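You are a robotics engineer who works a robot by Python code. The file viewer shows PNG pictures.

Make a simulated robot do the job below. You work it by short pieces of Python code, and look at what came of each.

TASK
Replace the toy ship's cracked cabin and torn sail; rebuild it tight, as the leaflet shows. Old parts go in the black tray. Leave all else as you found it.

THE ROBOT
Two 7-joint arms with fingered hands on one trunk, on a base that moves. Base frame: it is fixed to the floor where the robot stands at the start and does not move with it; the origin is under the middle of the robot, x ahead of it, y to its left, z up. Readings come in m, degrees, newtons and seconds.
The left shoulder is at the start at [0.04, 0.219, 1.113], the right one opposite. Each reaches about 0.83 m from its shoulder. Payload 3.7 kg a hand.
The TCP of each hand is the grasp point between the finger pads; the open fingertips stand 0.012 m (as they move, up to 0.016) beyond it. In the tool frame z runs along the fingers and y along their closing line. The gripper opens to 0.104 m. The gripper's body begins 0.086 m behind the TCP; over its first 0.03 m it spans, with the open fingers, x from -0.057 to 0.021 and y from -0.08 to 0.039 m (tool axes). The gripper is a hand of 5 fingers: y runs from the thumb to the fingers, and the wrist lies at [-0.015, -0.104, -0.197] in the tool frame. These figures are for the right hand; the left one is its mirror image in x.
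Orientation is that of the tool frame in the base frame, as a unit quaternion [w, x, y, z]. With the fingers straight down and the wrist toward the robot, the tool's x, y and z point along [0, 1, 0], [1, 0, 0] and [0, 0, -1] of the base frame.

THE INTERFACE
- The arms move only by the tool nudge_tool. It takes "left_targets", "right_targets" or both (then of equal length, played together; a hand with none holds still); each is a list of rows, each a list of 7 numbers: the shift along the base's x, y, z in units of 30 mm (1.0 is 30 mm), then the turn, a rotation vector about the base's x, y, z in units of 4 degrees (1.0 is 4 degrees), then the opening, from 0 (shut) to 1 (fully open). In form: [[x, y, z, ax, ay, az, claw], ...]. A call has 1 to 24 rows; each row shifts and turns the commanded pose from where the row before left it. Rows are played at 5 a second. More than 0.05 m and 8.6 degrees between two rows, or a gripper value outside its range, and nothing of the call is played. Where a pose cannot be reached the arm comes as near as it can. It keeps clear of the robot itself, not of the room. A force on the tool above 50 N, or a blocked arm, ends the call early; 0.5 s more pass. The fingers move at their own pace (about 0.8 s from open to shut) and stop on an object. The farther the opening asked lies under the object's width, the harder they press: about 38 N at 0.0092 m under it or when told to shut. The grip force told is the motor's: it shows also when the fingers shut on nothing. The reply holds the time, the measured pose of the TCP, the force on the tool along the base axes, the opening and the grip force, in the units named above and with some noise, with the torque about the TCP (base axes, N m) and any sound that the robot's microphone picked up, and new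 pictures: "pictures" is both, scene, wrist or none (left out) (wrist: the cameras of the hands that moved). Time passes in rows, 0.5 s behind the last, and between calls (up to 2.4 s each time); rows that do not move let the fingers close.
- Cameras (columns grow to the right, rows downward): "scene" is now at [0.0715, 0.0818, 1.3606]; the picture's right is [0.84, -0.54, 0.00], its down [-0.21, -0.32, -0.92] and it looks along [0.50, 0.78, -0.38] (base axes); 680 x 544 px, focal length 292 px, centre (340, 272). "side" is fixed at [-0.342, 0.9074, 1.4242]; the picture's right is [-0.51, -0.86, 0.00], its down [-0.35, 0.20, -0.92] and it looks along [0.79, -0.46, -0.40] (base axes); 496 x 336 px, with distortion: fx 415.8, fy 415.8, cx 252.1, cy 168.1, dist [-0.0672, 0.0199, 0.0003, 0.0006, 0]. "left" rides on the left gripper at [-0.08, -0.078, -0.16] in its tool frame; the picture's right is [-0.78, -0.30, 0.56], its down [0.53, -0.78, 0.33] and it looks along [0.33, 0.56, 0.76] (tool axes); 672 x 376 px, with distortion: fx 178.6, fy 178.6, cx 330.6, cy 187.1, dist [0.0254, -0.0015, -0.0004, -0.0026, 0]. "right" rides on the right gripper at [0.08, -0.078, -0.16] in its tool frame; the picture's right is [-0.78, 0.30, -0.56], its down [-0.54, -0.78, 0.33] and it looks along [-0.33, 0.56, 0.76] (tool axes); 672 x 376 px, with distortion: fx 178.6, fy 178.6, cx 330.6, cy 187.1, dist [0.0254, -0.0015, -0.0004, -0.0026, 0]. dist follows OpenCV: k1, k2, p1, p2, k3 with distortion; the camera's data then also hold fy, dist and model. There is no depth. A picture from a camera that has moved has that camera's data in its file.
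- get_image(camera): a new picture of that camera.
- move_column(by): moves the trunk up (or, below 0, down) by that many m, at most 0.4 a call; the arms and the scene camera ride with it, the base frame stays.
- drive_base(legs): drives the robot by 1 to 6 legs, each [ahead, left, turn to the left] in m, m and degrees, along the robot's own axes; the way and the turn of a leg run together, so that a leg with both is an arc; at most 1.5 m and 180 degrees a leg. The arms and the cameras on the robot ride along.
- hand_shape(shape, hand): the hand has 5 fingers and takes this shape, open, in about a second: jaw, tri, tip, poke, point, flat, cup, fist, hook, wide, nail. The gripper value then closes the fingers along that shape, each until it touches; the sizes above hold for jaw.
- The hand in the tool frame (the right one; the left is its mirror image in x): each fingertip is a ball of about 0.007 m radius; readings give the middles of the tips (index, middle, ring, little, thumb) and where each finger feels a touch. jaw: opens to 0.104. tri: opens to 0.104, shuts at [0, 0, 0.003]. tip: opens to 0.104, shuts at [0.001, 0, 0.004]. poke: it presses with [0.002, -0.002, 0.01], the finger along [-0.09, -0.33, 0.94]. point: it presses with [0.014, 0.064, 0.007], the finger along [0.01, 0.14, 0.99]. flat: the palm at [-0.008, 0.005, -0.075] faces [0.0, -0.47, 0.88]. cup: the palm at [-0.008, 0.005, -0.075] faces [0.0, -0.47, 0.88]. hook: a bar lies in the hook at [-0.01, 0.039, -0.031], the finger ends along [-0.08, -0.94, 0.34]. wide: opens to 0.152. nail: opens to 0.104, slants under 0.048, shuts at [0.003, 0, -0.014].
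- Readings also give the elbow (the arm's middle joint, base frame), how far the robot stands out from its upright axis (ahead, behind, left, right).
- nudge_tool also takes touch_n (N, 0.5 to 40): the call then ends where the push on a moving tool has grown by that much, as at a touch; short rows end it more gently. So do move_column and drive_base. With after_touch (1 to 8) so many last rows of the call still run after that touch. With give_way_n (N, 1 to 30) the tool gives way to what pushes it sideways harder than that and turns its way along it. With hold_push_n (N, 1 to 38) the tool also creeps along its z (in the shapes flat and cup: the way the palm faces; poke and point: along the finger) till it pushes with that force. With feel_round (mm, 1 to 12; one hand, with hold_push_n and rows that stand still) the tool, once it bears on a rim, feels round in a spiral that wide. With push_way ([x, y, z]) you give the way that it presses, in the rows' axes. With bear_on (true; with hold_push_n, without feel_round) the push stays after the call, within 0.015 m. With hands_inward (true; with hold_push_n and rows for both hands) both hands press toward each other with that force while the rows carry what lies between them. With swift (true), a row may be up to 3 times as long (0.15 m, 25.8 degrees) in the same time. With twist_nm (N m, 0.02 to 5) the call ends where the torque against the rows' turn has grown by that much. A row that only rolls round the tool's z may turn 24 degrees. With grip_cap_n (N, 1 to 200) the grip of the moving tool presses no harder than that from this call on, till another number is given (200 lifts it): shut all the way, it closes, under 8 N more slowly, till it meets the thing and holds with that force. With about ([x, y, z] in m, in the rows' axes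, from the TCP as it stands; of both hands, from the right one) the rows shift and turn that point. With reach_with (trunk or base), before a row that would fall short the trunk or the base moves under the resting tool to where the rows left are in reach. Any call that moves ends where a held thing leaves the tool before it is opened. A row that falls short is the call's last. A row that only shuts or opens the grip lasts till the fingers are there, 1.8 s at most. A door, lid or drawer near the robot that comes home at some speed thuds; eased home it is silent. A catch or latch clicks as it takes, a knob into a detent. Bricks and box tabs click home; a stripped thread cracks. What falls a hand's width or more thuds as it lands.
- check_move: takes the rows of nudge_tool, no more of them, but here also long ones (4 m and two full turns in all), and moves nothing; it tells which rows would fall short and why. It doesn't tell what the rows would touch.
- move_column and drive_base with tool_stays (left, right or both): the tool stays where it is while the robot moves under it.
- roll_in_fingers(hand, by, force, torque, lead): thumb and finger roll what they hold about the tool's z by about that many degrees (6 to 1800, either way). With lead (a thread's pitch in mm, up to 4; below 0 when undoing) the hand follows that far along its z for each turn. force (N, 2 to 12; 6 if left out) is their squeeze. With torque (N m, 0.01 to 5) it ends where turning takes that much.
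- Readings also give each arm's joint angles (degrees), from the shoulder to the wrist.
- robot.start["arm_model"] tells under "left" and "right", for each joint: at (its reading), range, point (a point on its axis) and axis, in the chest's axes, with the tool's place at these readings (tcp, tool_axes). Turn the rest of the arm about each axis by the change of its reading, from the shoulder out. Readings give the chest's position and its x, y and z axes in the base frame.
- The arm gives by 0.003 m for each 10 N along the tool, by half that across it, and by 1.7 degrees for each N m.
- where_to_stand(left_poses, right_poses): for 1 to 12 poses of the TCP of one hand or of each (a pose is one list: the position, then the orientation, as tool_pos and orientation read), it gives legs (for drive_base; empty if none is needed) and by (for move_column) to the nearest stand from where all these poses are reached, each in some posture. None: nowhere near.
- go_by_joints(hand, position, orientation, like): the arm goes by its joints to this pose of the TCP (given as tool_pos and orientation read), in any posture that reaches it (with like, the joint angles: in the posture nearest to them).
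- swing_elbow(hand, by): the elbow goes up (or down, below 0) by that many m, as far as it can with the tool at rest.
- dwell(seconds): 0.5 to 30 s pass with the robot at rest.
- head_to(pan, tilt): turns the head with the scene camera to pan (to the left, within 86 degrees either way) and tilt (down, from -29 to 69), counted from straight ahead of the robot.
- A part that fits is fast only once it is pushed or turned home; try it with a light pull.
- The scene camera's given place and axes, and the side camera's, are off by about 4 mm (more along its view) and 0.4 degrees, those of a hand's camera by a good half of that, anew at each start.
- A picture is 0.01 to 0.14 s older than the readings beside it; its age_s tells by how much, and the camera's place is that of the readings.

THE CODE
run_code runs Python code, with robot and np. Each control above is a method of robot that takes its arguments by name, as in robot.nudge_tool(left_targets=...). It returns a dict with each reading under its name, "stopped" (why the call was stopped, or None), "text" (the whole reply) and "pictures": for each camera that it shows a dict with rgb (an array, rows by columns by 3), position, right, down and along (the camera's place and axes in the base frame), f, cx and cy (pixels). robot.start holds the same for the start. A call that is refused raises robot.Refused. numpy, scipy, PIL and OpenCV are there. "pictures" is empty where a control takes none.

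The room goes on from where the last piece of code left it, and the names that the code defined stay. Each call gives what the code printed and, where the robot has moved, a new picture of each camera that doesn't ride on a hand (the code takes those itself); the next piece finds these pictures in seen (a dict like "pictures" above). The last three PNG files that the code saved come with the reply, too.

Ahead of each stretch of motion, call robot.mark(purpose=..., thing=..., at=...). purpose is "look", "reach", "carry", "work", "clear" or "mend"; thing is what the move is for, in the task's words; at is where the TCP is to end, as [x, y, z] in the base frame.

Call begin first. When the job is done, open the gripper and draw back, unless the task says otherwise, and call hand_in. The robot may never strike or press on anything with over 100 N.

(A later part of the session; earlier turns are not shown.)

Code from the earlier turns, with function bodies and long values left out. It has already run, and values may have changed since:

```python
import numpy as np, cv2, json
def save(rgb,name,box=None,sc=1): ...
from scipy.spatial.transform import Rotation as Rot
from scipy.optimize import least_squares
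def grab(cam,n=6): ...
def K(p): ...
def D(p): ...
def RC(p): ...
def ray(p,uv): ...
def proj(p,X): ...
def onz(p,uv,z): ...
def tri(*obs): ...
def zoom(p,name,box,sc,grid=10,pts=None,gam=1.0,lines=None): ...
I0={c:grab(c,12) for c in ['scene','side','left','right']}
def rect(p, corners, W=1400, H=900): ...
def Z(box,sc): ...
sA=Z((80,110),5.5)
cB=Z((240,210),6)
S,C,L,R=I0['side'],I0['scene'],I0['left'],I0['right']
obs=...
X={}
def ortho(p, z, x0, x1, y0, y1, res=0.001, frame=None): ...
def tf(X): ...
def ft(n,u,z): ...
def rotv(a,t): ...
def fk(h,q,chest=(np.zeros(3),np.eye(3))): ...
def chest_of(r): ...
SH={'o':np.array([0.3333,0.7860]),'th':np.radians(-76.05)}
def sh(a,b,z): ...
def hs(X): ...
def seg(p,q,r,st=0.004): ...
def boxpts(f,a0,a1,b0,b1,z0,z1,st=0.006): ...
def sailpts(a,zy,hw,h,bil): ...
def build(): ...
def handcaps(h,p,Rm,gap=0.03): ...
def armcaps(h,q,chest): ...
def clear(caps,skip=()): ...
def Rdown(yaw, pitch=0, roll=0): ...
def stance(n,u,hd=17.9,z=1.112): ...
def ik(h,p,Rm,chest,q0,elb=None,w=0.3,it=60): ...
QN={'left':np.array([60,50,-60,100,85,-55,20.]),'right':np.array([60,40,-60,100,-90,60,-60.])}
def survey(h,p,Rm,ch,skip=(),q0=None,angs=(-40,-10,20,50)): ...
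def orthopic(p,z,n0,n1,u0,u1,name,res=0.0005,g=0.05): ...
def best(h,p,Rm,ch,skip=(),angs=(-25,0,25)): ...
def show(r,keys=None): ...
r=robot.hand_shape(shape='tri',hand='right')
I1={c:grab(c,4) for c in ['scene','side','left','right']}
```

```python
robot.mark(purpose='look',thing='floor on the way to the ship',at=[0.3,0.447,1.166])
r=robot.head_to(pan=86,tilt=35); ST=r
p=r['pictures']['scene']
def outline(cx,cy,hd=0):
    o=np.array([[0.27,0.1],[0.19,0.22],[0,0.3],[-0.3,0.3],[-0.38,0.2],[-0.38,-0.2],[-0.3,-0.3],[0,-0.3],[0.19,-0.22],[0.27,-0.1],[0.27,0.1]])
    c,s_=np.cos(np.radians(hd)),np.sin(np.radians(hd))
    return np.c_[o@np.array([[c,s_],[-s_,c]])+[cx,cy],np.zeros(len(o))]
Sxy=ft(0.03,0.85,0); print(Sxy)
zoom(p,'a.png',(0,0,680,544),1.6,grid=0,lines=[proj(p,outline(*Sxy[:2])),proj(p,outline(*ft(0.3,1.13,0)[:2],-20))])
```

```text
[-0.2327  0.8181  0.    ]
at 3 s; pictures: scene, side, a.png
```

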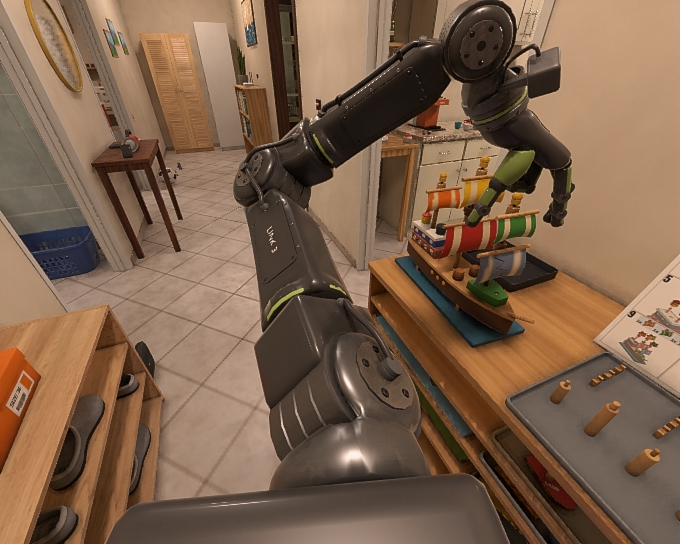

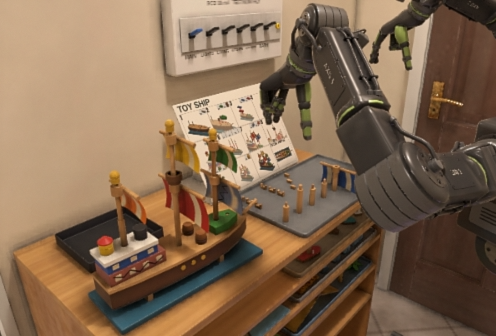

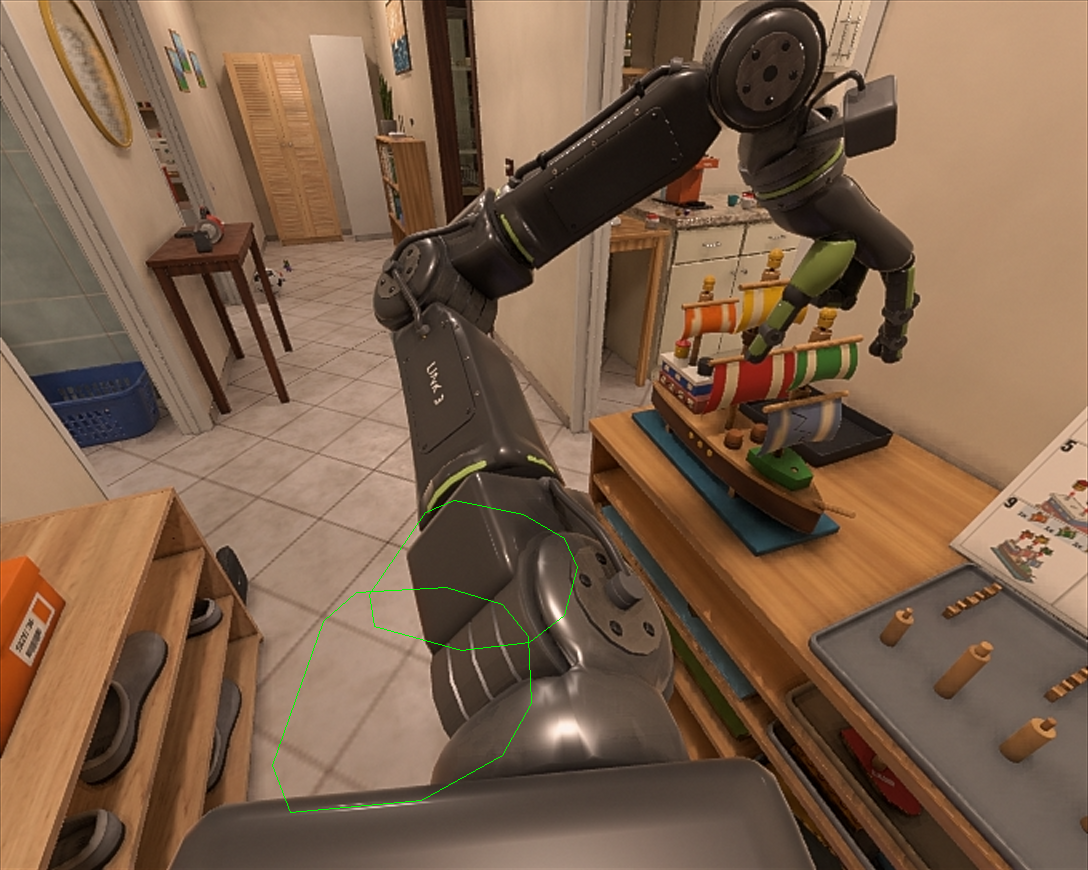

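```python
for uv in [(164,399),(155,498),(158,450),(152,372),(140,343),(366,270),(179,250)]: print(uv,tf(onz(p,uv,0)))
for z in (0.6,0.7,0.8): print(z,tf(onz(p,(108,306),z)),tf(onz(p,(20,540),z)))
print([tf(q)[:2] for q in outline(0,0)])
I2={'scene':grab('scene',8)}
zoom(I2['scene'],'a.png',(390,145,570,355),5.5,grid=10)
```

```text
(164, 399) [-0.4435  1.1627 -0.    ]
(155, 498) [-0.4424  0.7262  0.    ]
(158, 450) [-0.4483  0.9119  0.    ]
(152, 372) [-0.5159  1.3602  0.    ]
(140, 343) [-0.6045  1.6134  0.    ]
(366, 270) [0.9758 1.7925 0.    ]
(179, 250) [-0.4354  2.7052  0.    ]
0.6 [-0.448   1.1778  0.6   ] [-0.4526  0.459   0.6   ]
0.7 [-0.3802  1.0294  0.7   ] [-0.3842  0.4077  0.7   ]
0.8 [-0.3124  0.8809  0.8   ] [-0.3157  0.3563  0.8   ]
[array([0.2877, 0.0122]), array([0.2484, 0.151 ]), array([0.0922, 0.2855]), array([-0.1933,  0.3777]), array([-0.3001,  0.3071]), array([-0.4231, -0.0735]), array([-0.3777, -0.1933]), array([-0.0922, -0.2855]), array([ 0.1132, -0.2677]), array([ 0.2262, -0.1781]), array([0.2877, 0.0122])]
at 3 s; pictures: a.png
```

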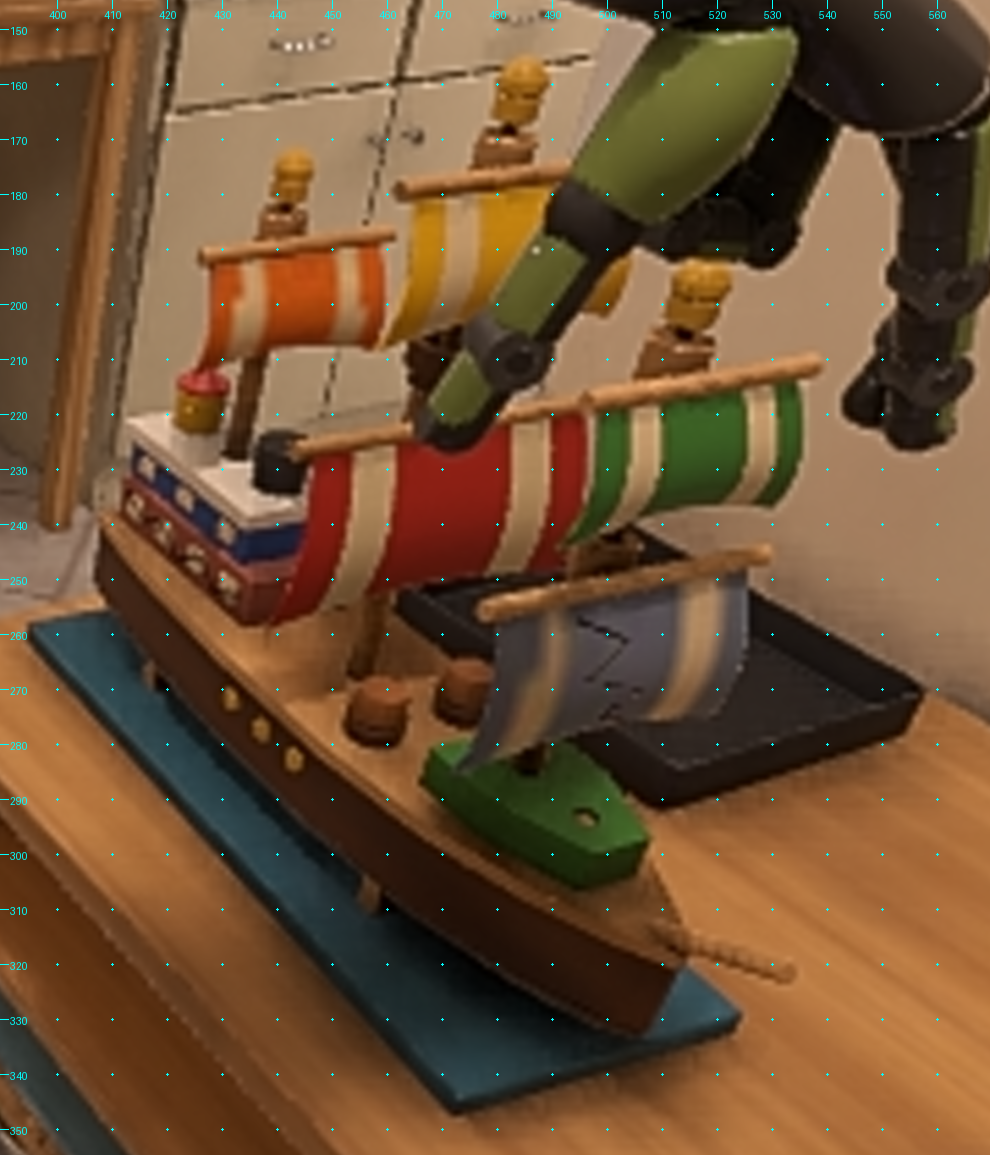

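```python
SHORT=['clock','tool_pos','orientation','wrist_force','finger_gap','grip_force','joint angles','elbow','robot x','chest pos','stopped','sound','touch']
robot.mark(purpose='reach',thing='rear mast of the toy ship',at=[float(v) for v in sh(0,0,1.072)])
r=robot.move_column(by=0.09); show(r,['tool_pos','chest pos','stop'])
a=ft(0.06,0.12,0); b=ft(0.065,0.87,0)
r=robot.drive_base(legs=[[float(a[0]),float(a[1]),0],[float(b[0]-a[0]),float(b[1]-a[1]),0]]); show(r); print(r['stopped'])
r=robot.head_to(pan=-8,tilt=42); ST=r
print(tf(list(r['robot x, y, heading'][:2])+[0]))
```

```text
left_tool_pos: [0.3012, 0.4461, 1.256]
right_tool_pos: [0.4254, 0.0379, 1.3278]
chest position: [0.0012, 0.0035, 1.2021]
clock: 10.7
left_tool_pos: [0.0993, 1.2862, 1.2563]
left_orientation: [0.0, 0.708, 0.706, -0.001]
left_wrist_force: [0.0, 0.1, 0.8]
left_ft_torque: [-0.01, 0.02, 0.0]
left_finger_gap: 0.1021
left_grip_force: 0.1
left_shape: tri
left_fingertips: [[-0.008, 0.0575, 0.0029], [0.0093, 0.0593, 0.0037], [0.0243, -0.0069, -0.0553], [0.0369, -0.0076, -0.0611], [-0.0002, -0.0604, 0.0025]]
left_joint angles: [52.6, 112.0, -11.7, 110.8, 111.5, -87.1, 14.9]
left_elbow: [-0.2403, 1.3587, 1.288]
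right_tool_pos: [0.2234, 0.8787, 1.3293]
right_orientation: [-0.001, 0.708, 0.706, -0.001]
right_wrist_force: [0.0, -0.2, -0.2]
right_ft_torque: [-0.03, 0.04, 0.01]
right_finger_gap: 0.1022
right_grip_force: 0.1
right_shape: tri
right_fingertips: [[0.0083, 0.0585, 0.0034], [-0.0099, 0.0589, 0.0032], [-0.024, -0.0071, -0.0547], [-0.0368, -0.0075, -0.0606], [0.0005, -0.0599, 0.0019]]
right_joint angles: [132.6, 9.1, -80.7, 81.1, -85.9, 100.9, -107.1]
right_elbow: [0.0675, 0.594, 1.419]
trunk travel left (down, up): [-0.44, 0.031]
robot x, y, heading: [-0.2056, 0.843, 0.1]
stands out: [0.501, 0.315, 0.587, 0.313]
chest position: [-0.2014, 0.8452, 1.2019]
chest axes: [[1.0, -0.0033, -0.0012], [0.0033, 1.0, -0.0014], [0.0012, 0.0014, 1.0]]
head pan, tilt: [85.8, 35.0]
None
[0.0635 0.8654 0.    ]
at 13 s; pictures: scene, side
```

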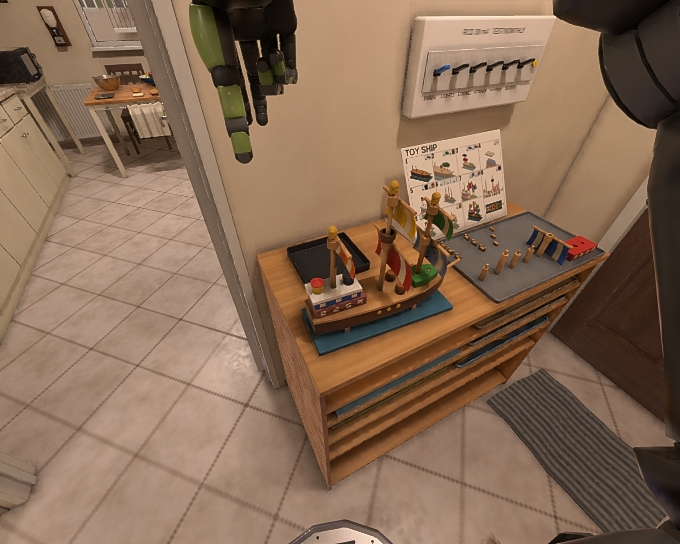

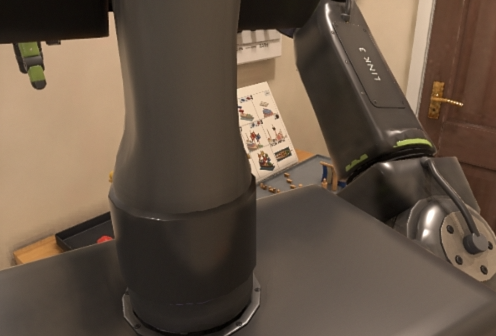

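```python
I3={c:grab(c,10) for c in ['scene','left','right']}
keys=['mizcap','maincap','forecap','pl_ss','pl_bs','greenhole','sprit','roof_ss','roof_bs','lantern_top','funnel_top','blueyard_s','redyard_s','oryard_s','yeyard_s']
PX=np.array([X[k] for k in keys])
zoom(I3['scene'],'a.png',(285,170,470,365),6,pts=proj(I3['scene'],PX))
zoom(I3['right'],'b.png',(100,0,400,300),3.5,grid=20,pts=proj(I3['right'],PX))
print(I3['scene']['position'])
```

```text
[-0.0979  0.8346  1.42  ]
at 13 s; pictures: a.png, b.png
```

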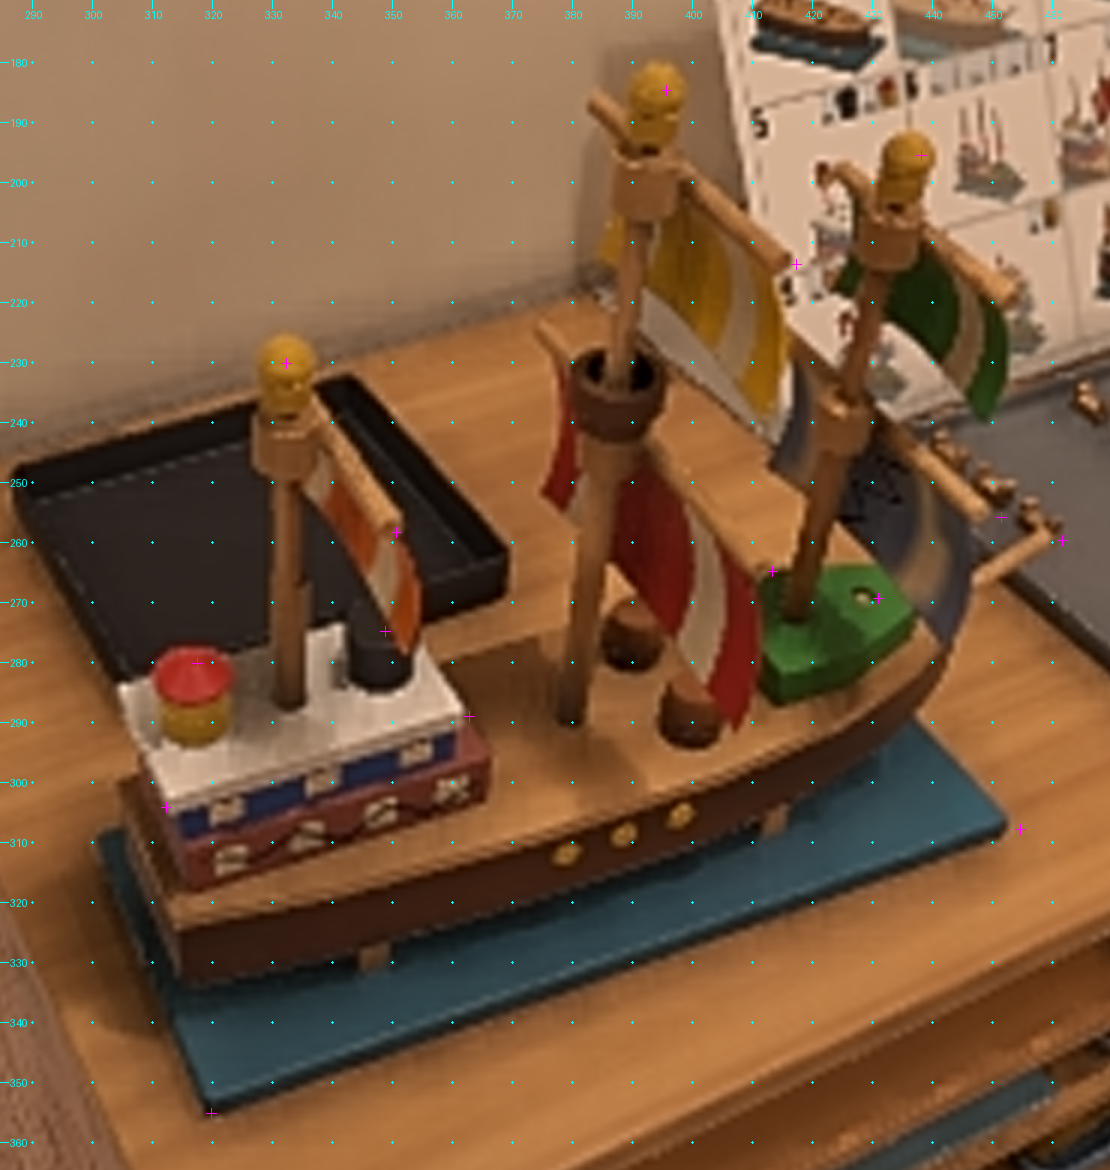

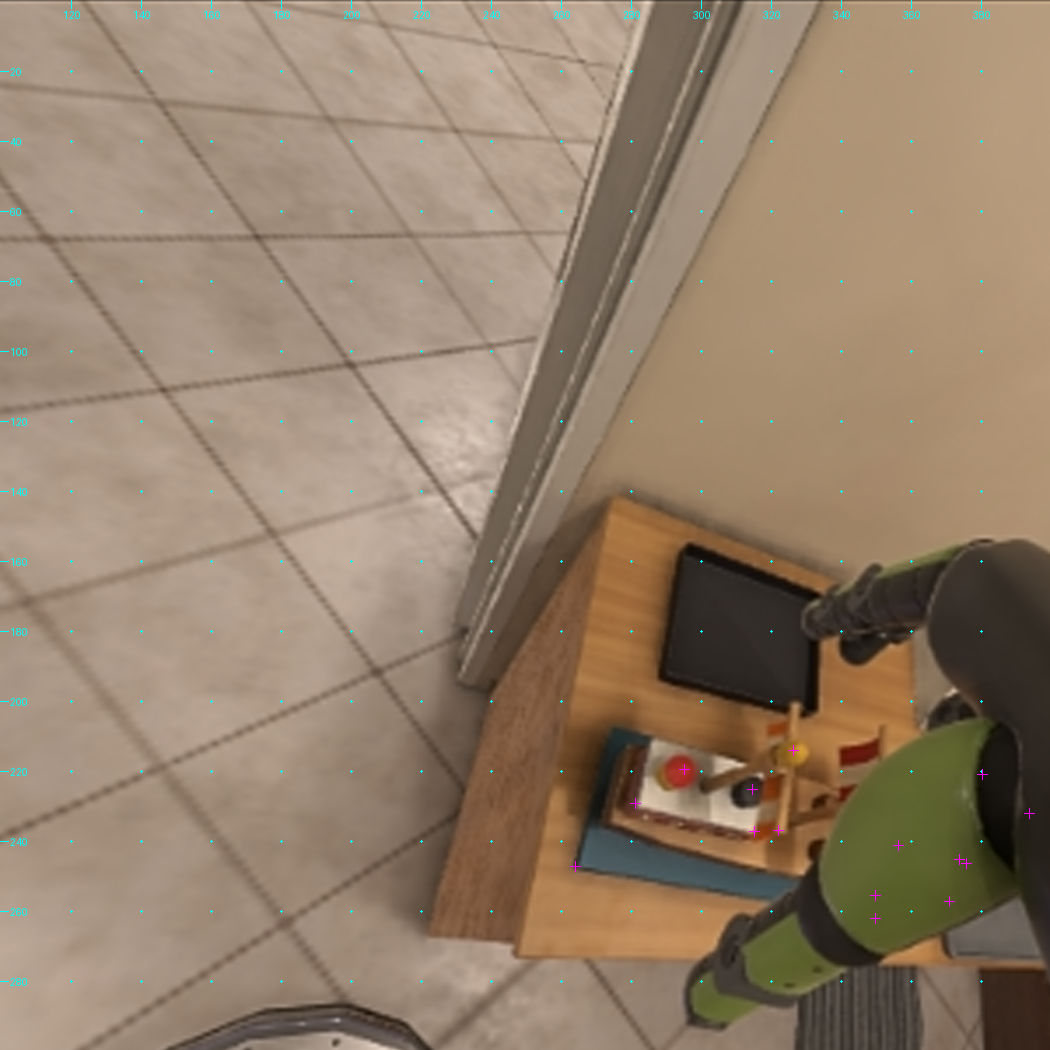

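```python
for I in (I0,I1,I2,I3):
    for c in I: I[c]['cam']=c
OFF={c:np.zeros(6) for c in('scene','side','left','right')}
PRI={'scene':(0.004,0.4),'side':(0.004,0.4),'left':(0.0023,0.23),'right':(0.0023,0.23)}
def cor(p,off=None):
    o=OFF[p['cam']] if off is None else off[p['cam']]
    Rc=RC(p); U,_,Vt=np.linalg.svd(Rc); Rc=U@Vt
    q=dict(p); q['position']=np.array(p['position'])+Rc.T@o[:3]; R2=Rot.from_rotvec(o[3:]).as_matrix().T@Rc
    q['right'],q['down'],q['along']=R2; return q
_grab=grab
def grab(cam,n=6):
    acc=[];meta=[]
    for i in range(n):
        p=robot.get_image(camera=cam)['pictures'][cam]; acc.append(np.asarray(p['rgb']).astype(np.float32)); meta.append(p)
    p=dict(p); p['rgb']=np.mean(acc,0); p['cam']=cam
    for k in('position','right','down','along'): p[k]=np.mean([m[k] for m in meta],0)
    p['possd']=np.std([m['position'] for m in meta],0)
    return p
print(grab('left',4)['possd'])
c3=Z((285,170),6); r3=Z((100,0),3.5); c2=Z((390,145),5.5)
C3,R3,C2=I3['scene'],I3['right'],I2['scene']
del obs['blk_c']
def add(k,p,uv): obs.setdefault(k,[]).append((p,np.array(uv,float)))
for k,uv in dict(mizcap=(286,362),maincap=(657,88),forecap=(909,156),pl_ss=(208,1104),pl_bs=(1006,820),pl_sp=(97,843),greenhole=(862,596),sprit=(1050,535),roof_ss=(166,797),roof_bs=(462,706),roof_sp=(119,686),blueyard_s=(984,513),oryard_s=(393,523),yeyard_s=(784,262),gryard_s=(1010,297),blk_rl=(13,468),blk_rr=(349,375),blk_fr=(509,553)).items(): add(k,C3,c3(*uv))
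for k,uv in dict(mizcap=(793,752),pl_ss=(579,867),pl_sp=(611,728),roof_ss=(640,805),roof_sp=(650,738),blk_rl=(688,544),blk_fl=(659,679)).items(): add(k,R3,r3(*uv))
for k,uv in dict(mizcap=(294,167),maincap=(524,78),pl_ss=(30,626),pl_bs=(458,1102),pl_bp=(742,1016),greenhole=(586,817),sprit=(792,973),roof_ss=(126,421),roof_bs=(243,523),blueyard_s=(482,609),blueyard_p=(770,553),oryard_s=(203,256),yeyard_s=(398,189),redyard_s=(294,448),gryard_s=(586,399),blk_rr=(923,690)).items(): add(k,C2,c2(*uv))
add('pl_sp',S,sA(48,1015)); add('roof_sp',S,sA(53,776)); add('gryard_s',S,sA(850,222)); add('blk_rl',S,(55.3,233.5)); add('blk_rr',S,sA(236,532)); add('blk_fr',S,sA(455,648)); add('blk_rr',C,cB(908,587))
def BA(obs,sig=0.4,verbose=True,cams=('scene','side','left','right')):
    ks=[k for k in obs if len(obs[k])>=2]
    x0=np.r_[np.concatenate([OFF[c] for c in cams]),np.concatenate([tri(*[(cor(p),uv) for p,uv in obs[k]])[0] for k in ks])]
    groups={}
    for i,k in enumerate(ks):
        for p,uv in obs[k]: groups.setdefault(id(p),[p,[],[]]); groups[id(p)][1].append(i); groups[id(p)][2].append(uv)
    nc=6*len(cams)
    def f(x):
        off=dict(OFF); off.update({c:x[6*i:6*i+6] for i,c in enumerate(cams)}); Pt=x[nc:].reshape(-1,3); e=[]
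        for p,ii,uv in groups.values(): e.append(((proj(cor(p,off),Pt[ii]).reshape(-1,2)-np.array(uv))/sig).ravel())
        for c in cams: e.append(off[c]/np.r_[[PRI[c][0]]*2,PRI[c][0]*1.5,[np.radians(PRI[c][1])]*3])
        return np.concatenate(e)
    r=least_squares(f,x0,loss='soft_l1',f_scale=1.5,x_scale=0.001)
    cov=np.linalg.inv(r.jac.T@r.jac); sd=np.sqrt(np.diag(cov))
    for i,c in enumerate(cams):
        OFF[c]=r.x[6*i:6*i+6]
        if verbose: print(c,np.round(OFF[c][:3]*1000,1),np.round(np.degrees(OFF[c][3:]),2),'sd',np.round(sd[6*i:6*i+3]*1000,1))
    for i,k in enumerate(ks): X[k]=r.x[nc+3*i:nc+3*i+3]
    if verbose: print('rms px',np.sqrt(np.mean(r.fun[:-nc]**2))*sig)
    return {k:sd[nc+3*i:nc+3*i+3] for i,k in enumerate(ks)}
sd=BA(obs)
for k in X:
    if k in sd: print(k,X[k],'ship',hs(X[k]),np.round(sd[k]*1000,1))
```

```text
[0. 0. 0.]
scene [ 2.4  3.  -5.4] [0.23 0.22 0.2 ] sd [1.1 1.7 1. ]
side [0.3 0.  6.7] [0.   0.11 0.15] sd [1.6 2.3 1.5]
left [ 1.  -1.  -2.6] [ 0.18  0.02 -0.09] sd [1.3 1.3 1.5]
right [ 1.5 -1.   1.7] [-0.11  0.19  0.11] sd [1.7 1.5 1.8]
rms px 0.28977052443377055
mizcap [0.3349 0.7819 1.1283] ship [0.0044 0.0006 1.1283] [0.8 0.7 1.8]
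maincap [0.364  0.6667 1.1933] ship [0.1231 0.001  1.1933] [0.7 0.8 1.7]
forecap [0.3878 0.57   1.1529] ship [0.2228 0.0008 1.1529] [0.9 0.8 1.7]
pl_ss [0.2546 0.8238 0.8647] ship [-0.0556 -0.0673  0.8647] [0.7 0.8 2.1]
pl_bs [0.3404 0.4783 0.864 ] ship [ 0.3003 -0.0673  0.864 ] [0.6 0.7 1.9]
pl_bp [0.4728 0.5105 0.8659] ship [0.301  0.069  0.8659] [2.1 2.1 3.1]
greenhole [0.3956 0.5389 0.9515] ship [0.2548 0.0009 0.9515] [0.7 0.7 1.8]
sprit [0.4182 0.449  0.9539] ship [0.3476 0.0012 0.9539] [0.7 0.7 1.8]
roof_ss [0.2943 0.8288 0.9858] ship [-0.0509 -0.0275  0.9858] [0.7 0.8 2. ]
roof_bs [0.3204 0.7228 0.9869] ship [ 0.0582 -0.0278  0.9869] [0.9 0.8 1.9]
lantern_top [0.3275 0.8148 1.0198] ship [-0.0293  0.0013  1.0198] [1.3 0.9 2.1]
funnel_top [0.3431 0.7487 1.0088] ship [0.0385 0.0005 1.0088] [1.  0.9 2. ]
blueyard_s [0.3295 0.5413 1.0466] ship [ 0.2365 -0.0627  1.0466] [0.6 0.7 1.7]
blueyard_p [0.4531 0.5717 1.0462] ship [0.2369 0.0646 1.0462] [0.9 0.9 1.8]
redyard_s [0.2947 0.6362 1.0636] ship [ 0.1361 -0.0736  1.0636] [0.7 1.  1.8]
oryard_s [0.2911 0.756  1.0974] ship [ 0.0189 -0.0482  1.0974] [0.8 0.7 1.8]
yeyard_s [0.3132 0.6401 1.1628] ship [ 0.1368 -0.0547  1.1628] [0.6 0.8 1.7]
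peg1 [0.4309 0.3498 0.9129] ship [ 0.4469 -0.0104  0.9129] [0.9 0.9 1.9]
peg2 [0.4497 0.2932 0.9406] ship [ 0.5063 -0.0058  0.9406] [0.8 0.7 1.8]
peg3 [0.4684 0.2361 0.9199] ship [ 0.5662 -0.0014  0.9199] [0.9 0.7 1.8]
peg4 [0.4862 0.1795 0.916 ] ship [0.6255 0.0022 0.916 ] [1.  0.6 1.8]
newsail [0.5045 0.1227 0.9362] ship [0.685  0.0062 0.9362] [1.  0.6 1.8]
ns_y1 [0.5681 0.1296 0.9266] ship [0.6936 0.0696 0.9266] [1.3 0.6 1.9]
ns_y2 [0.4489 0.0902 0.927 ] ship [ 0.7031 -0.0555  0.927 ] [1.  0.6 1.9]
h1 [0.4963 0.0412 0.8837] ship [ 0.7622 -0.0213  0.8837] [1.4 1.4 2.9]
h2 [0.5073 0.008  0.8837] ship [ 0.797  -0.0187  0.8837] [1.6 1.7 3. ]
h3 [ 0.518  -0.0252  0.8841] ship [ 0.8318 -0.0163  0.8841] [1.7 1.9 3.2]
cab_c1 [0.5191 0.0626 0.8813] ship [0.7469 0.0059 0.8813] [1.3 0.7 2. ]
cab_c2 [0.4649 0.045  0.8808] ship [ 0.7508 -0.0509  0.8808] [1.2 1.4 2.8]
cab_c3 [ 0.557  -0.0483  0.8823] ship [0.8636 0.016  0.8823] [2.1 2.2 3.4]
cab_c4 [ 0.5015 -0.0671  0.8815] ship [ 0.8685 -0.0424  0.8815] [1.7 2.3 3.3]
peg1b [0.4331 0.3503 0.8557] ship [ 0.4469 -0.0082  0.8557] [0.9 0.9 1.9]
peg2b [0.4513 0.293  0.856 ] ship [ 0.5069 -0.0043  0.856 ] [0.9 0.8 1.9]
tray_c [0.3429 0.3543 0.8621] ship [ 0.4213 -0.0948  0.8621] [0.7 0.8 1.8]
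tray_c2 [ 0.7412 -0.0022  0.8676] ship [0.8633 0.2059 0.8676] [3.2 2.  3.2]
pl_sp [0.3854 0.8582 0.8644] ship [-0.0575  0.0679  0.8644] [2.4 0.8 3.2]
roof_sp [0.35   0.8431 0.9852] ship [-0.0514  0.0299  0.9852] [1.9 0.9 2.6]
gryard_s [0.3446 0.5454 1.1232] ship [ 0.2363 -0.0471  1.1232] [0.7 0.9 1.7]
blk_rl [0.622  0.8873 0.8851] ship [-0.0287  0.3046  0.8851] [4.7 1.  4. ]
blk_rr [0.6871 0.7074 0.8788] ship [0.1615 0.3245 0.8788] [1.5 1.2 2.2]
blk_fr [0.5215 0.6534 0.8835] ship [0.1741 0.1507 0.8835] [8.5 2.6 6.4]
at 13 s; pictures: none, as the robot has not moved
```

```python
SH['o']=X['mizcap'][:2].copy(); d=X['forecap']-X['mizcap']; SH['th']=np.arctan2(d[1],d[0]); YS=np.degrees(SH['th'])+90; print(YS); OB=build()
def onaxis(p,uv,xy):
    o,d=ray(cor(p),uv); t=((np.array(xy[:2])-o[:2])@d[:2])/(d[:2]@d[:2]); q=o+t*d
    n=np.array([d[1],-d[0]]);n/=np.linalg.norm(n); return round(q[2],4),round((q[:2]-xy[:2])@n,4)
for nm,uv in dict(hubL=(254,466),hubR=(316,466),hubtL=(254,420),stepL=(272,588),stepR=(304,588),thinL=(274,530),thinR=(301,530),baseL=(276,702),baseR=(307,702),capL=(258,362),capR=(316,362),cap2L=(263,398),cap2R=(309,398)).items(): print(nm,onaxis(C3,c3(*uv),SH['o']))
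for nm,uv in dict(hubL=(173,468),hubR=(232,468),hubtL=(169,416),stepL=(207,602),stepR=(243,602),baseL=(226,742),baseR=(262,742),capL=(162,360),capR=(219,360),cap2L=(167,398),cap2R=(218,398)).items(): print('side',nm,onaxis(S,sA(*uv),SH['o']))
def pose(h,r=None):
    r=ST if r is None else r; w,x,y,z=r[h+'_orientation']
    return np.array(r[h+'_tool_pos']),Rot.from_quat([x,y,z,w]).as_matrix()
G={'left':1.0,'right':1.0}
def sample(p0,R0,g0,wps,v=0.035,w=6.0,blend=0.04,ease=2.5,nmin=1):
    Ps=[np.array(p0,float)];Rs=[R0];Gs=[g0]
    for wp in wps:
        Ps.append(np.array(wp[0],float)); Rs.append(Rs[-1] if wp[1] is None else wp[1]); Gs.append(Gs[-1] if len(wp)<3 or wp[2] is None else wp[2])
    T=[0]
    for i in range(1,len(Ps)):
        vv=wps[i-1][3] if len(wps[i-1])>3 else v
        T.append(T[-1]+max(np.linalg.norm(Ps[i]-Ps[i-1])/vv,np.degrees(Rot.from_matrix(Rs[i]@Rs[i-1].T).magnitude())/w,1e-3))
    from scipy.spatial.transform import Slerp
    sl=Slerp(T,Rot.from_matrix(np.array(Rs))); T=np.array(T); Ps=np.array(Ps)
    n=max(nmin,int(np.ceil(T[-1]+ease))) if T[-1]>1 else max(nmin,1)
    k=np.arange(n)+.5; wt=np.minimum(1,np.minimum(k,n-k)/max(ease,1e-6)); tt=np.cumsum(wt)/wt.sum()*T[-1]
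    out=[]
    for t in tt:
        hw=min(blend/v,t,T[-1]-t); ts=np.clip(t+np.linspace(-1,1,9)*hw,0,T[-1]); ww=np.array([1,2,3,4,5,4,3,2,1.]);ww/=25
        out.append((np.array([np.interp(ts,T,Ps[:,j])@ww for j in range(3)]),sl(ts).mean(ww).as_matrix(),float(np.interp(t,T,Gs))))
    return out
def torows(p0,R0,sm):
    rows=[]
    for p,Rm,g in sm:
        rows.append([float(x) for x in list((p-p0)/0.03)+list(np.degrees(Rot.from_matrix(Rm@R0.T).as_rotvec())/4)]+[float(np.clip(g,0,1))]); p0,R0=p,Rm
    return rows
def plan(h,wps,**k):
    p0,R0=pose(h); sm=sample(p0,R0,G[h],wps,**k); return sm,torows(p0,R0,sm)
def handcaps(h,p,Rm,gap=0.03):
    m=1 if h=='right' else -1; g=gap/2+0.007
    T=lambda x,y,z: p+Rm@np.array([m*x,y,z])
    return {'body':(T(-0.016,-0.015,-0.105),T(-0.015,-0.07,-0.153),0.038),'wrist':(T(-0.015,-0.07,-0.153),T(-0.015,-0.104,-0.197),0.048),
     'cam':(T(0.08,-0.08,-0.165),T(0.08,-0.085,-0.175),0.03),
     'thumb':(T(0,-g,0.002),T(0.003,-0.035-g*0.35,-0.05),0.008),'thumb2':(T(0.003,-0.035-g*0.35,-0.055),T(0.004,-0.045,-0.095),0.016),
     'index':(T(0.008,g,0.003),T(0.012,0.022+g*0.5,-0.035),0.008),'middle':(T(-0.009,g,0.003),T(-0.01,0.022+g*0.5,-0.035),0.008),
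     'ring':(T(-0.024,-0.007,-0.054),T(-0.028,0.025,-0.045),0.008),'little':(T(-0.037,-0.007,-0.06),T(-0.045,0.02,-0.05),0.008),
     'knuck':(T(0.01,0.025,-0.08),T(-0.043,0.02,-0.085),0.015)}
def audit(h,sm,skip=(),skiparm=(),every=1,ch=None,q=None,verbose=True):
    q=np.array(ST[h+'_joint angles']) if q is None else q; ch=chest_of(ST) if ch is None else ch; wh=(9,);wa=(9,);emax=0
    for i,(p,Rm,g) in enumerate(sm):
        q,er=ik(h,p,Rm,ch,q,it=20); emax=max(emax,er)
        a=clear(handcaps(h,p,Rm,g*0.104),skip)+(i,); b=clear(armcaps(h,q,ch),skiparm)+(i,)
        if a[0]<wh[0]: wh=a
        if b[0]<wa[0]: wa=b
    if verbose: print(h,len(sm),'rows; hand',wh,'arm',wa,'ikerr %.4f'%emax,'q',np.round(q).astype(int),'elbow',np.round(tf(fk(h,q,ch)[2][3]),2))
    return q
LOG=[]
def run(left=None,right=None,quiet=False,**k):
    global ST
    if left and right:
        n=max(len(left),len(right))
        left=left+[[0]*6+[left[-1][6]]]*(n-len(left)); right=right+[[0]*6+[right[-1][6]]]*(n-len(right))
    n=len(left or right); nc=int(np.ceil(n/24)); cut=np.linspace(0,n,nc+1).astype(int)
    for a,b in zip(cut[:-1],cut[1:]):
        kw=dict(k)
        if left: kw['left_targets']=left[a:b]; G['left']=left[b-1][6]
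        if right: kw['right_targets']=right[a:b]; G['right']=right[b-1][6]
        r=robot.nudge_tool(**kw); ST=r; LOG.append(r)
        if r['stopped']: break
    if not quiet:
        for h,rows in(('left',left),('right',right)):
            if rows: rep(h)
    return r
KNOWN=set(ST.keys())
def ypr(Rm):
    e=Rot.from_matrix(Rm@np.array([[0,1,0],[1,0,0],[0,0,-1.]])).as_euler('ZXY',degrees=True); return np.round([e[0],-e[2],-e[1]],2)
def rep(h):
    r=ST; p,Rm=pose(h)
    print(h,'t',r['clock'],'p',p,'ship',hs(p),'ypr',ypr(Rm),'F',r[h+'_wrist_force'],'T',r[h+'_ft_torque'],'gap',r[h+'_finger_gap'],'grip',r[h+'_grip_force'],'q',r[h+'_joint angles'],'elb',np.round(tf(r[h+'_elbow']),3))
    if r['stopped']: print('  STOPPED:',r['stopped'])
    ex={k:v for k,v in r.items() if k not in KNOWN}
    if ex: print('  extra',ex)
RM=Rdown(YS+8,0,88)
smL,rowsL=plan('left',[(sh(-0.24,-0.05,1.12),Rdown(YS+8,0,65),0.55),(sh(-0.075,-0.0105,1.076),RM,0.45)])
audit('left',smL); print(robot.check_move(left_targets=rowsL[:24])['text'])
```

```text
14.009427038442041
hubL (np.float64(1.089), np.float64(-0.0103))
hubR (np.float64(1.0885), np.float64(0.0092))
hubtL (np.float64(1.1066), np.float64(-0.0099))
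stepL (np.float64(1.0379), np.float64(-0.0057))
stepR (np.float64(1.0376), np.float64(0.005))
thinL (np.float64(1.0628), np.float64(-0.0046))
thinR (np.float64(1.0626), np.float64(0.0042))
baseL (np.float64(0.9844), np.float64(-0.0054))
baseR (np.float64(0.9841), np.float64(0.0056))
capL (np.float64(1.1277), np.float64(-0.0081))
capR (np.float64(1.1275), np.float64(0.0093))
cap2L (np.float64(1.1147), np.float64(-0.0069))
cap2R (np.float64(1.1144), np.float64(0.0071))
side hubL (np.float64(1.092), np.float64(-0.0101))
side hubR (np.float64(1.0888), np.float64(0.0077))
side hubtL (np.float64(1.11), np.float64(-0.0089))
side stepL (np.float64(1.0423), np.float64(-0.0062))
side stepR (np.float64(1.04), np.float64(0.005))
side baseL (np.float64(0.9883), np.float64(-0.0072))
side baseR (np.float64(0.9856), np.float64(0.0043))
side capL (np.float64(1.1292), np.float64(-0.0084))
side capR (np.float64(1.1265), np.float64(0.0084))
side cap2L (np.float64(1.1162), np.float64(-0.0087))
side cap2R (np.float64(1.1137), np.float64(0.0065))
left 19 rows; hand (0.055, 'middle', 'lantern', 18) arm (0.197, 'fore2', 'cabins', 18) ikerr 0.0009 q [ 31  36 -49 122  -8 -37 142] elbow [0.37 1.18 0.98]
every row is in reach
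left fingertips at the last pose, as now bent (base frame): [[0.361, 0.868, 1.085], [0.363, 0.868, 1.068], [0.279, 0.899, 1.054], [0.276, 0.904, 1.042], [0.252, 0.825, 1.077]]
at 13 s; pictures: scene, side
```

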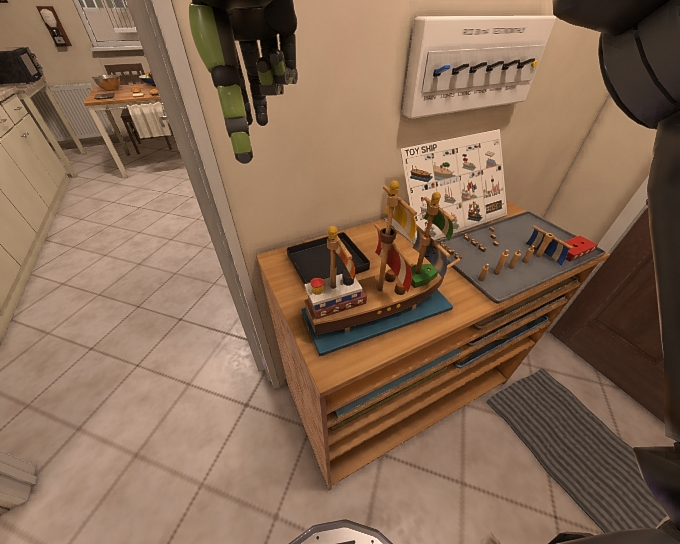

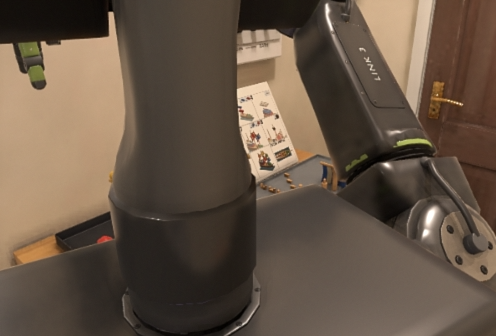

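```python
RM=Rdown(YS+8,0,87)
smL,rowsL=plan('left',[(sh(-0.24,-0.05,1.12),Rdown(YS+8,0,65),0.55),(sh(-0.07,-0.0098,1.073),RM,0.42)])
robot.mark(purpose='reach',thing='rear mast of the toy ship',at=[float(v) for v in sh(0,0,1.069)])
run(left=rowsL); print(smL[-1][0],ypr(smL[-1][1]))
I4={c:grab(c,8) for c in ['scene','left','right']}
PX=np.array([X[k] for k in keys])
zoom(I4['left'],'a.png',(250,80,480,300),5,pts=proj(cor(I4['left']),PX))
```

```text
left t 17.7 p [0.3081 0.8464 1.0741] ship [-0.0691 -0.0104  1.0741] ypr [26.18 -4.33 86.73] F [0.8, -0.3, -1.3] T [0.01, 0.03, 0.02] gap 0.0434 grip 0.0 q [30.4, 33.4, -47.2, 121.7, -5.3, -38.4, 136.6] elb [0.367 1.167 0.973]
  extra {"left joints allow a turn about the tool's z of": [340.0, -120.0]}
[0.3085 0.8474 1.073 ] [22.01 -0.   87.  ]
at 18 s; pictures: scene, side, a.png
```

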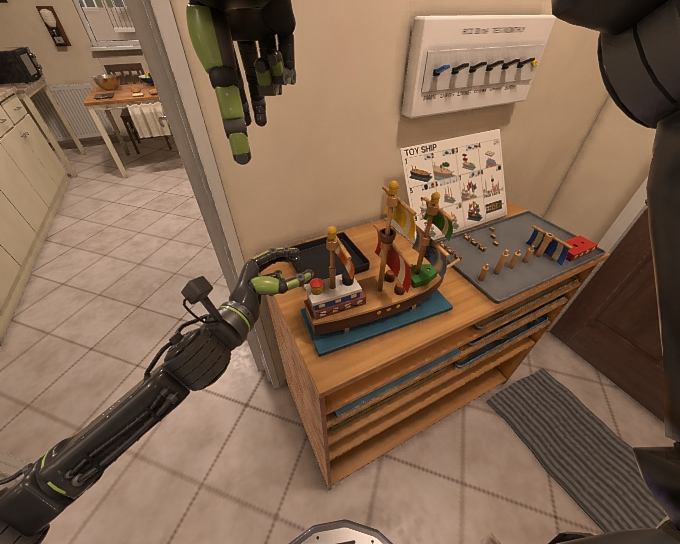

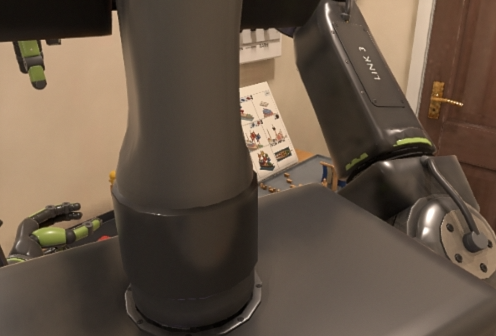

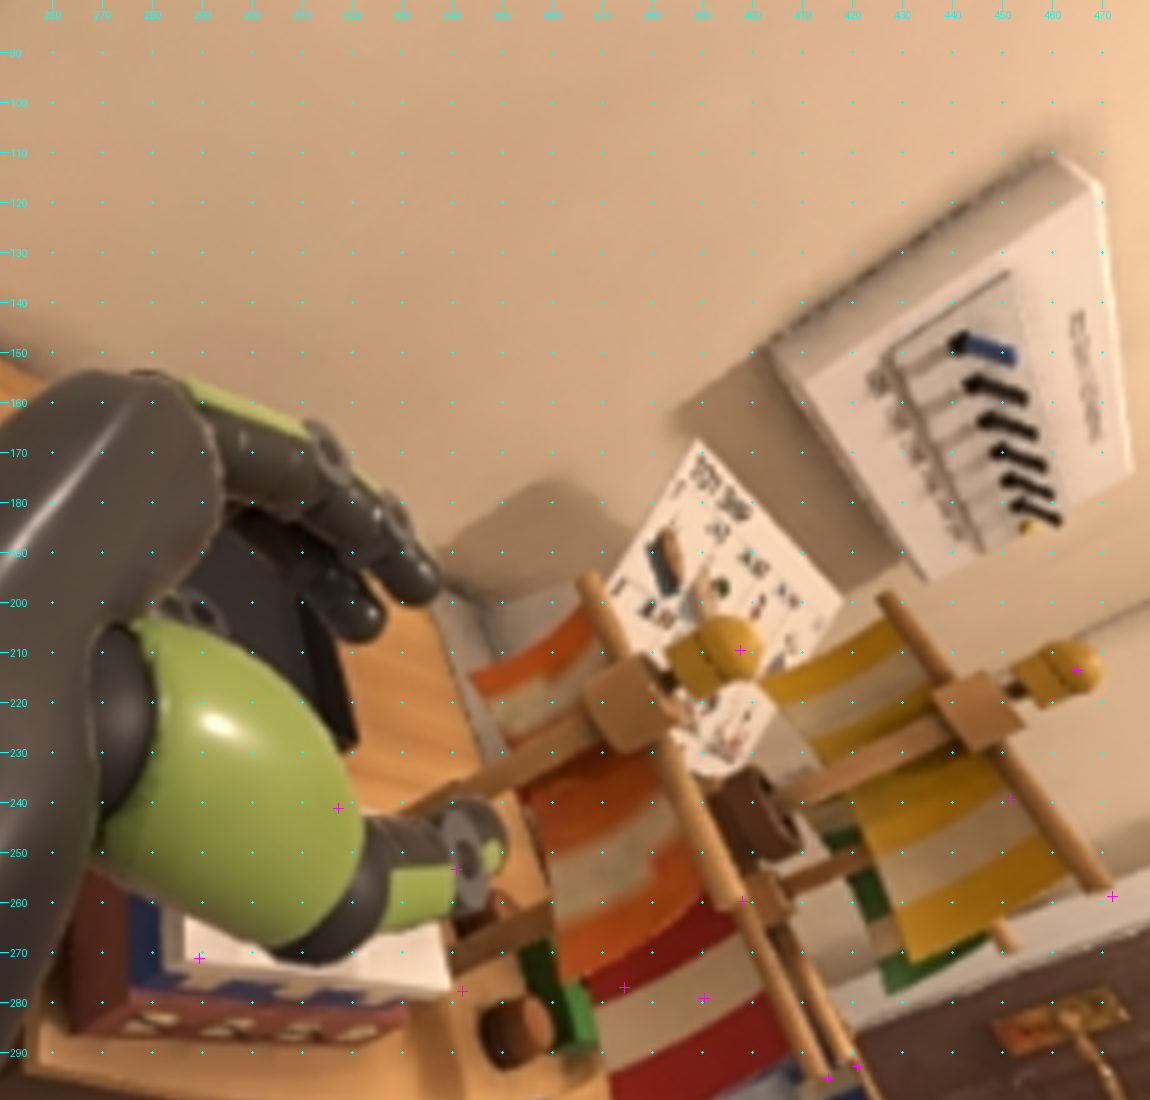

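```python
KNOWN|={"left joints allow a turn about the tool's z of","right joints allow a turn about the tool's z of"}
def ypr(Rm):
    e=Rot.from_matrix(Rm@np.array([[0,1,0],[1,0,0],[0,0,-1.]])).as_euler('ZYX',degrees=True); return np.round([e[0],-e[1],-e[2]],2)
l4=Z((250,80),5); L4=I4['left']
for k,uv in dict(mizcap=(728,648),maincap=(1072,669),roof_ss=(186,958),roof_bs=(451,986),oryard_s=(733,903),yeyard_s=(1104,888),redyard_s=(819,1073),gryard_s=(1013,947)).items(): add(k,L4,l4(*uv))
sd=BA(obs)
for k in keys: print(k,hs(X[k]),np.round(sd[k]*1000,1),[np.round(proj(cor(p),X[k])-uv,1).tolist() for p,uv in obs[k]])
p,Rm=pose('left'); tips=p+np.array(ST['left_fingertips'])@Rm.T; print(ST['left_fingertips'])
zoom(L4,'a.png',(300,160,420,290),9,pts=proj(cor(L4),np.vstack([tips[[0,1,4]],[[X['mizcap'][0],X['mizcap'][1],z] for z in (1.05,1.07,1.089,1.107,1.128)]])))
zoom(I4['scene'],'b.png',(270,215,370,315),10,pts=proj(cor(I4['scene']),np.vstack([tips[[0,1,4]],[[X['mizcap'][0],X['mizcap'][1],z] for z in (0.986,1.05,1.07,1.089,1.107,1.128)]])))
```

```text
scene [ 1.2  5.  -4.6] [0.26 0.25 0.15] sd [1.  1.2 0.7]
side [-1.2  2.5  6.1] [0.03 0.18 0.13] sd [1.5 1.7 1.5]
left [ 1.7  0.5 -2.1] [ 0.18  0.01 -0.08] sd [0.9 0.8 0.9]
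right [ 0.2 -0.5  3. ] [-0.15  0.13  0.1 ] sd [1.4 1.5 1.3]
rms px 0.309536500780381
mizcap [-0.0012  0.      1.1261] [0.6 0.6 0.7] [[0.1, 0.2], [-0.1, 0.6], [-0.2, -0.3], [0.2, -0.4], [-0.1, 0.1], [0.2, 0.0]]
maincap [ 0.1176 -0.0001  1.1915] [0.5 0.6 0.7] [[0.2, -0.0], [-0.0, -0.2], [0.1, 0.1], [-0.1, -0.0], [-0.1, -0.2]]
forecap [ 0.2173 -0.0001  1.1511] [0.8 0.7 0.8] [[0.2, 0.1], [-0.0, 0.0], [-0.2, -0.1]]
pl_ss [-0.0611 -0.0682  0.8628] [0.7 0.7 1. ] [[0.2, 0.2], [-0.2, -0.3], [-0.2, -0.3], [0.3, -0.3], [-0.9, -0.1], [-0.2, 0.2]]
pl_bs [ 0.2952 -0.0684  0.8619] [0.6 0.7 1. ] [[0.4, 0.2], [0.0, 0.1], [-0.5, -0.3], [0.2, 0.6], [0.2, -0.4]]
greenhole [ 0.2497 -0.0001  0.9495] [0.7 0.7 0.9] [[-0.1, 0.3], [-0.0, 0.2], [-0.1, -0.2], [0.3, -0.1], [-0.0, -0.3]]
sprit [0.3426 0.0001 0.9519] [0.7 0.6 0.9] [[0.3, -0.0], [0.1, -0.2], [-0.0, -0.9], [-0.2, 0.2], [-0.4, 0.0]]
roof_ss [-0.0567 -0.0284  0.9837] [0.6 0.6 0.7] [[-0.4, -0.9], [-0.4, 0.4], [0.6, 0.0], [0.2, 0.3], [-0.8, -0.1], [0.2, -0.1], [0.1, -0.0]]
roof_bs [ 0.0528 -0.0275  0.9842] [0.8 0.7 0.8] [[-0.2, 0.3], [0.3, 0.2], [-0.0, 0.3], [1.2, -1.4], [0.2, 0.3]]
lantern_top [-0.0349  0.0007  1.0177] [1.3 0.9 1.3] [[0.1, 0.3], [0.2, -0.8]]
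funnel_top [ 0.0328 -0.0006  1.007 ] [1.  0.8 1.1] [[0.2, 0.2], [-0.3, -0.2]]
blueyard_s [ 0.2312 -0.0636  1.0445] [0.6 0.7 0.8] [[-0.0, 0.3], [-0.1, -0.1], [0.1, 0.1], [0.3, -0.1]]
redyard_s [ 0.1301 -0.0739  1.0614] [0.5 0.7 0.6] [[-0.7, -0.3], [0.1, 0.3], [0.1, 0.1], [0.5, -0.1], [-0.0, 0.5]]
oryard_s [ 0.0133 -0.0494  1.0955] [0.6 0.6 0.7] [[0.1, -0.5], [-0.5, 0.3], [-0.0, 0.2], [-0.1, 0.3], [0.0, -0.3]]
yeyard_s [ 0.1311 -0.0551  1.1609] [0.5 0.7 0.6] [[-0.0, 0.1], [0.1, -0.2], [-0.2, -0.2], [0.3, -0.1], [-0.1, 0.9]]
[[-0.0081, 0.0294, 0.0042], [0.0093, 0.0284, 0.0043], [0.0243, -0.0069, -0.0553], [0.0356, -0.008, -0.0611], [0.0008, -0.0307, 0.0026]]
at 18 s; pictures: a.png, b.png
```

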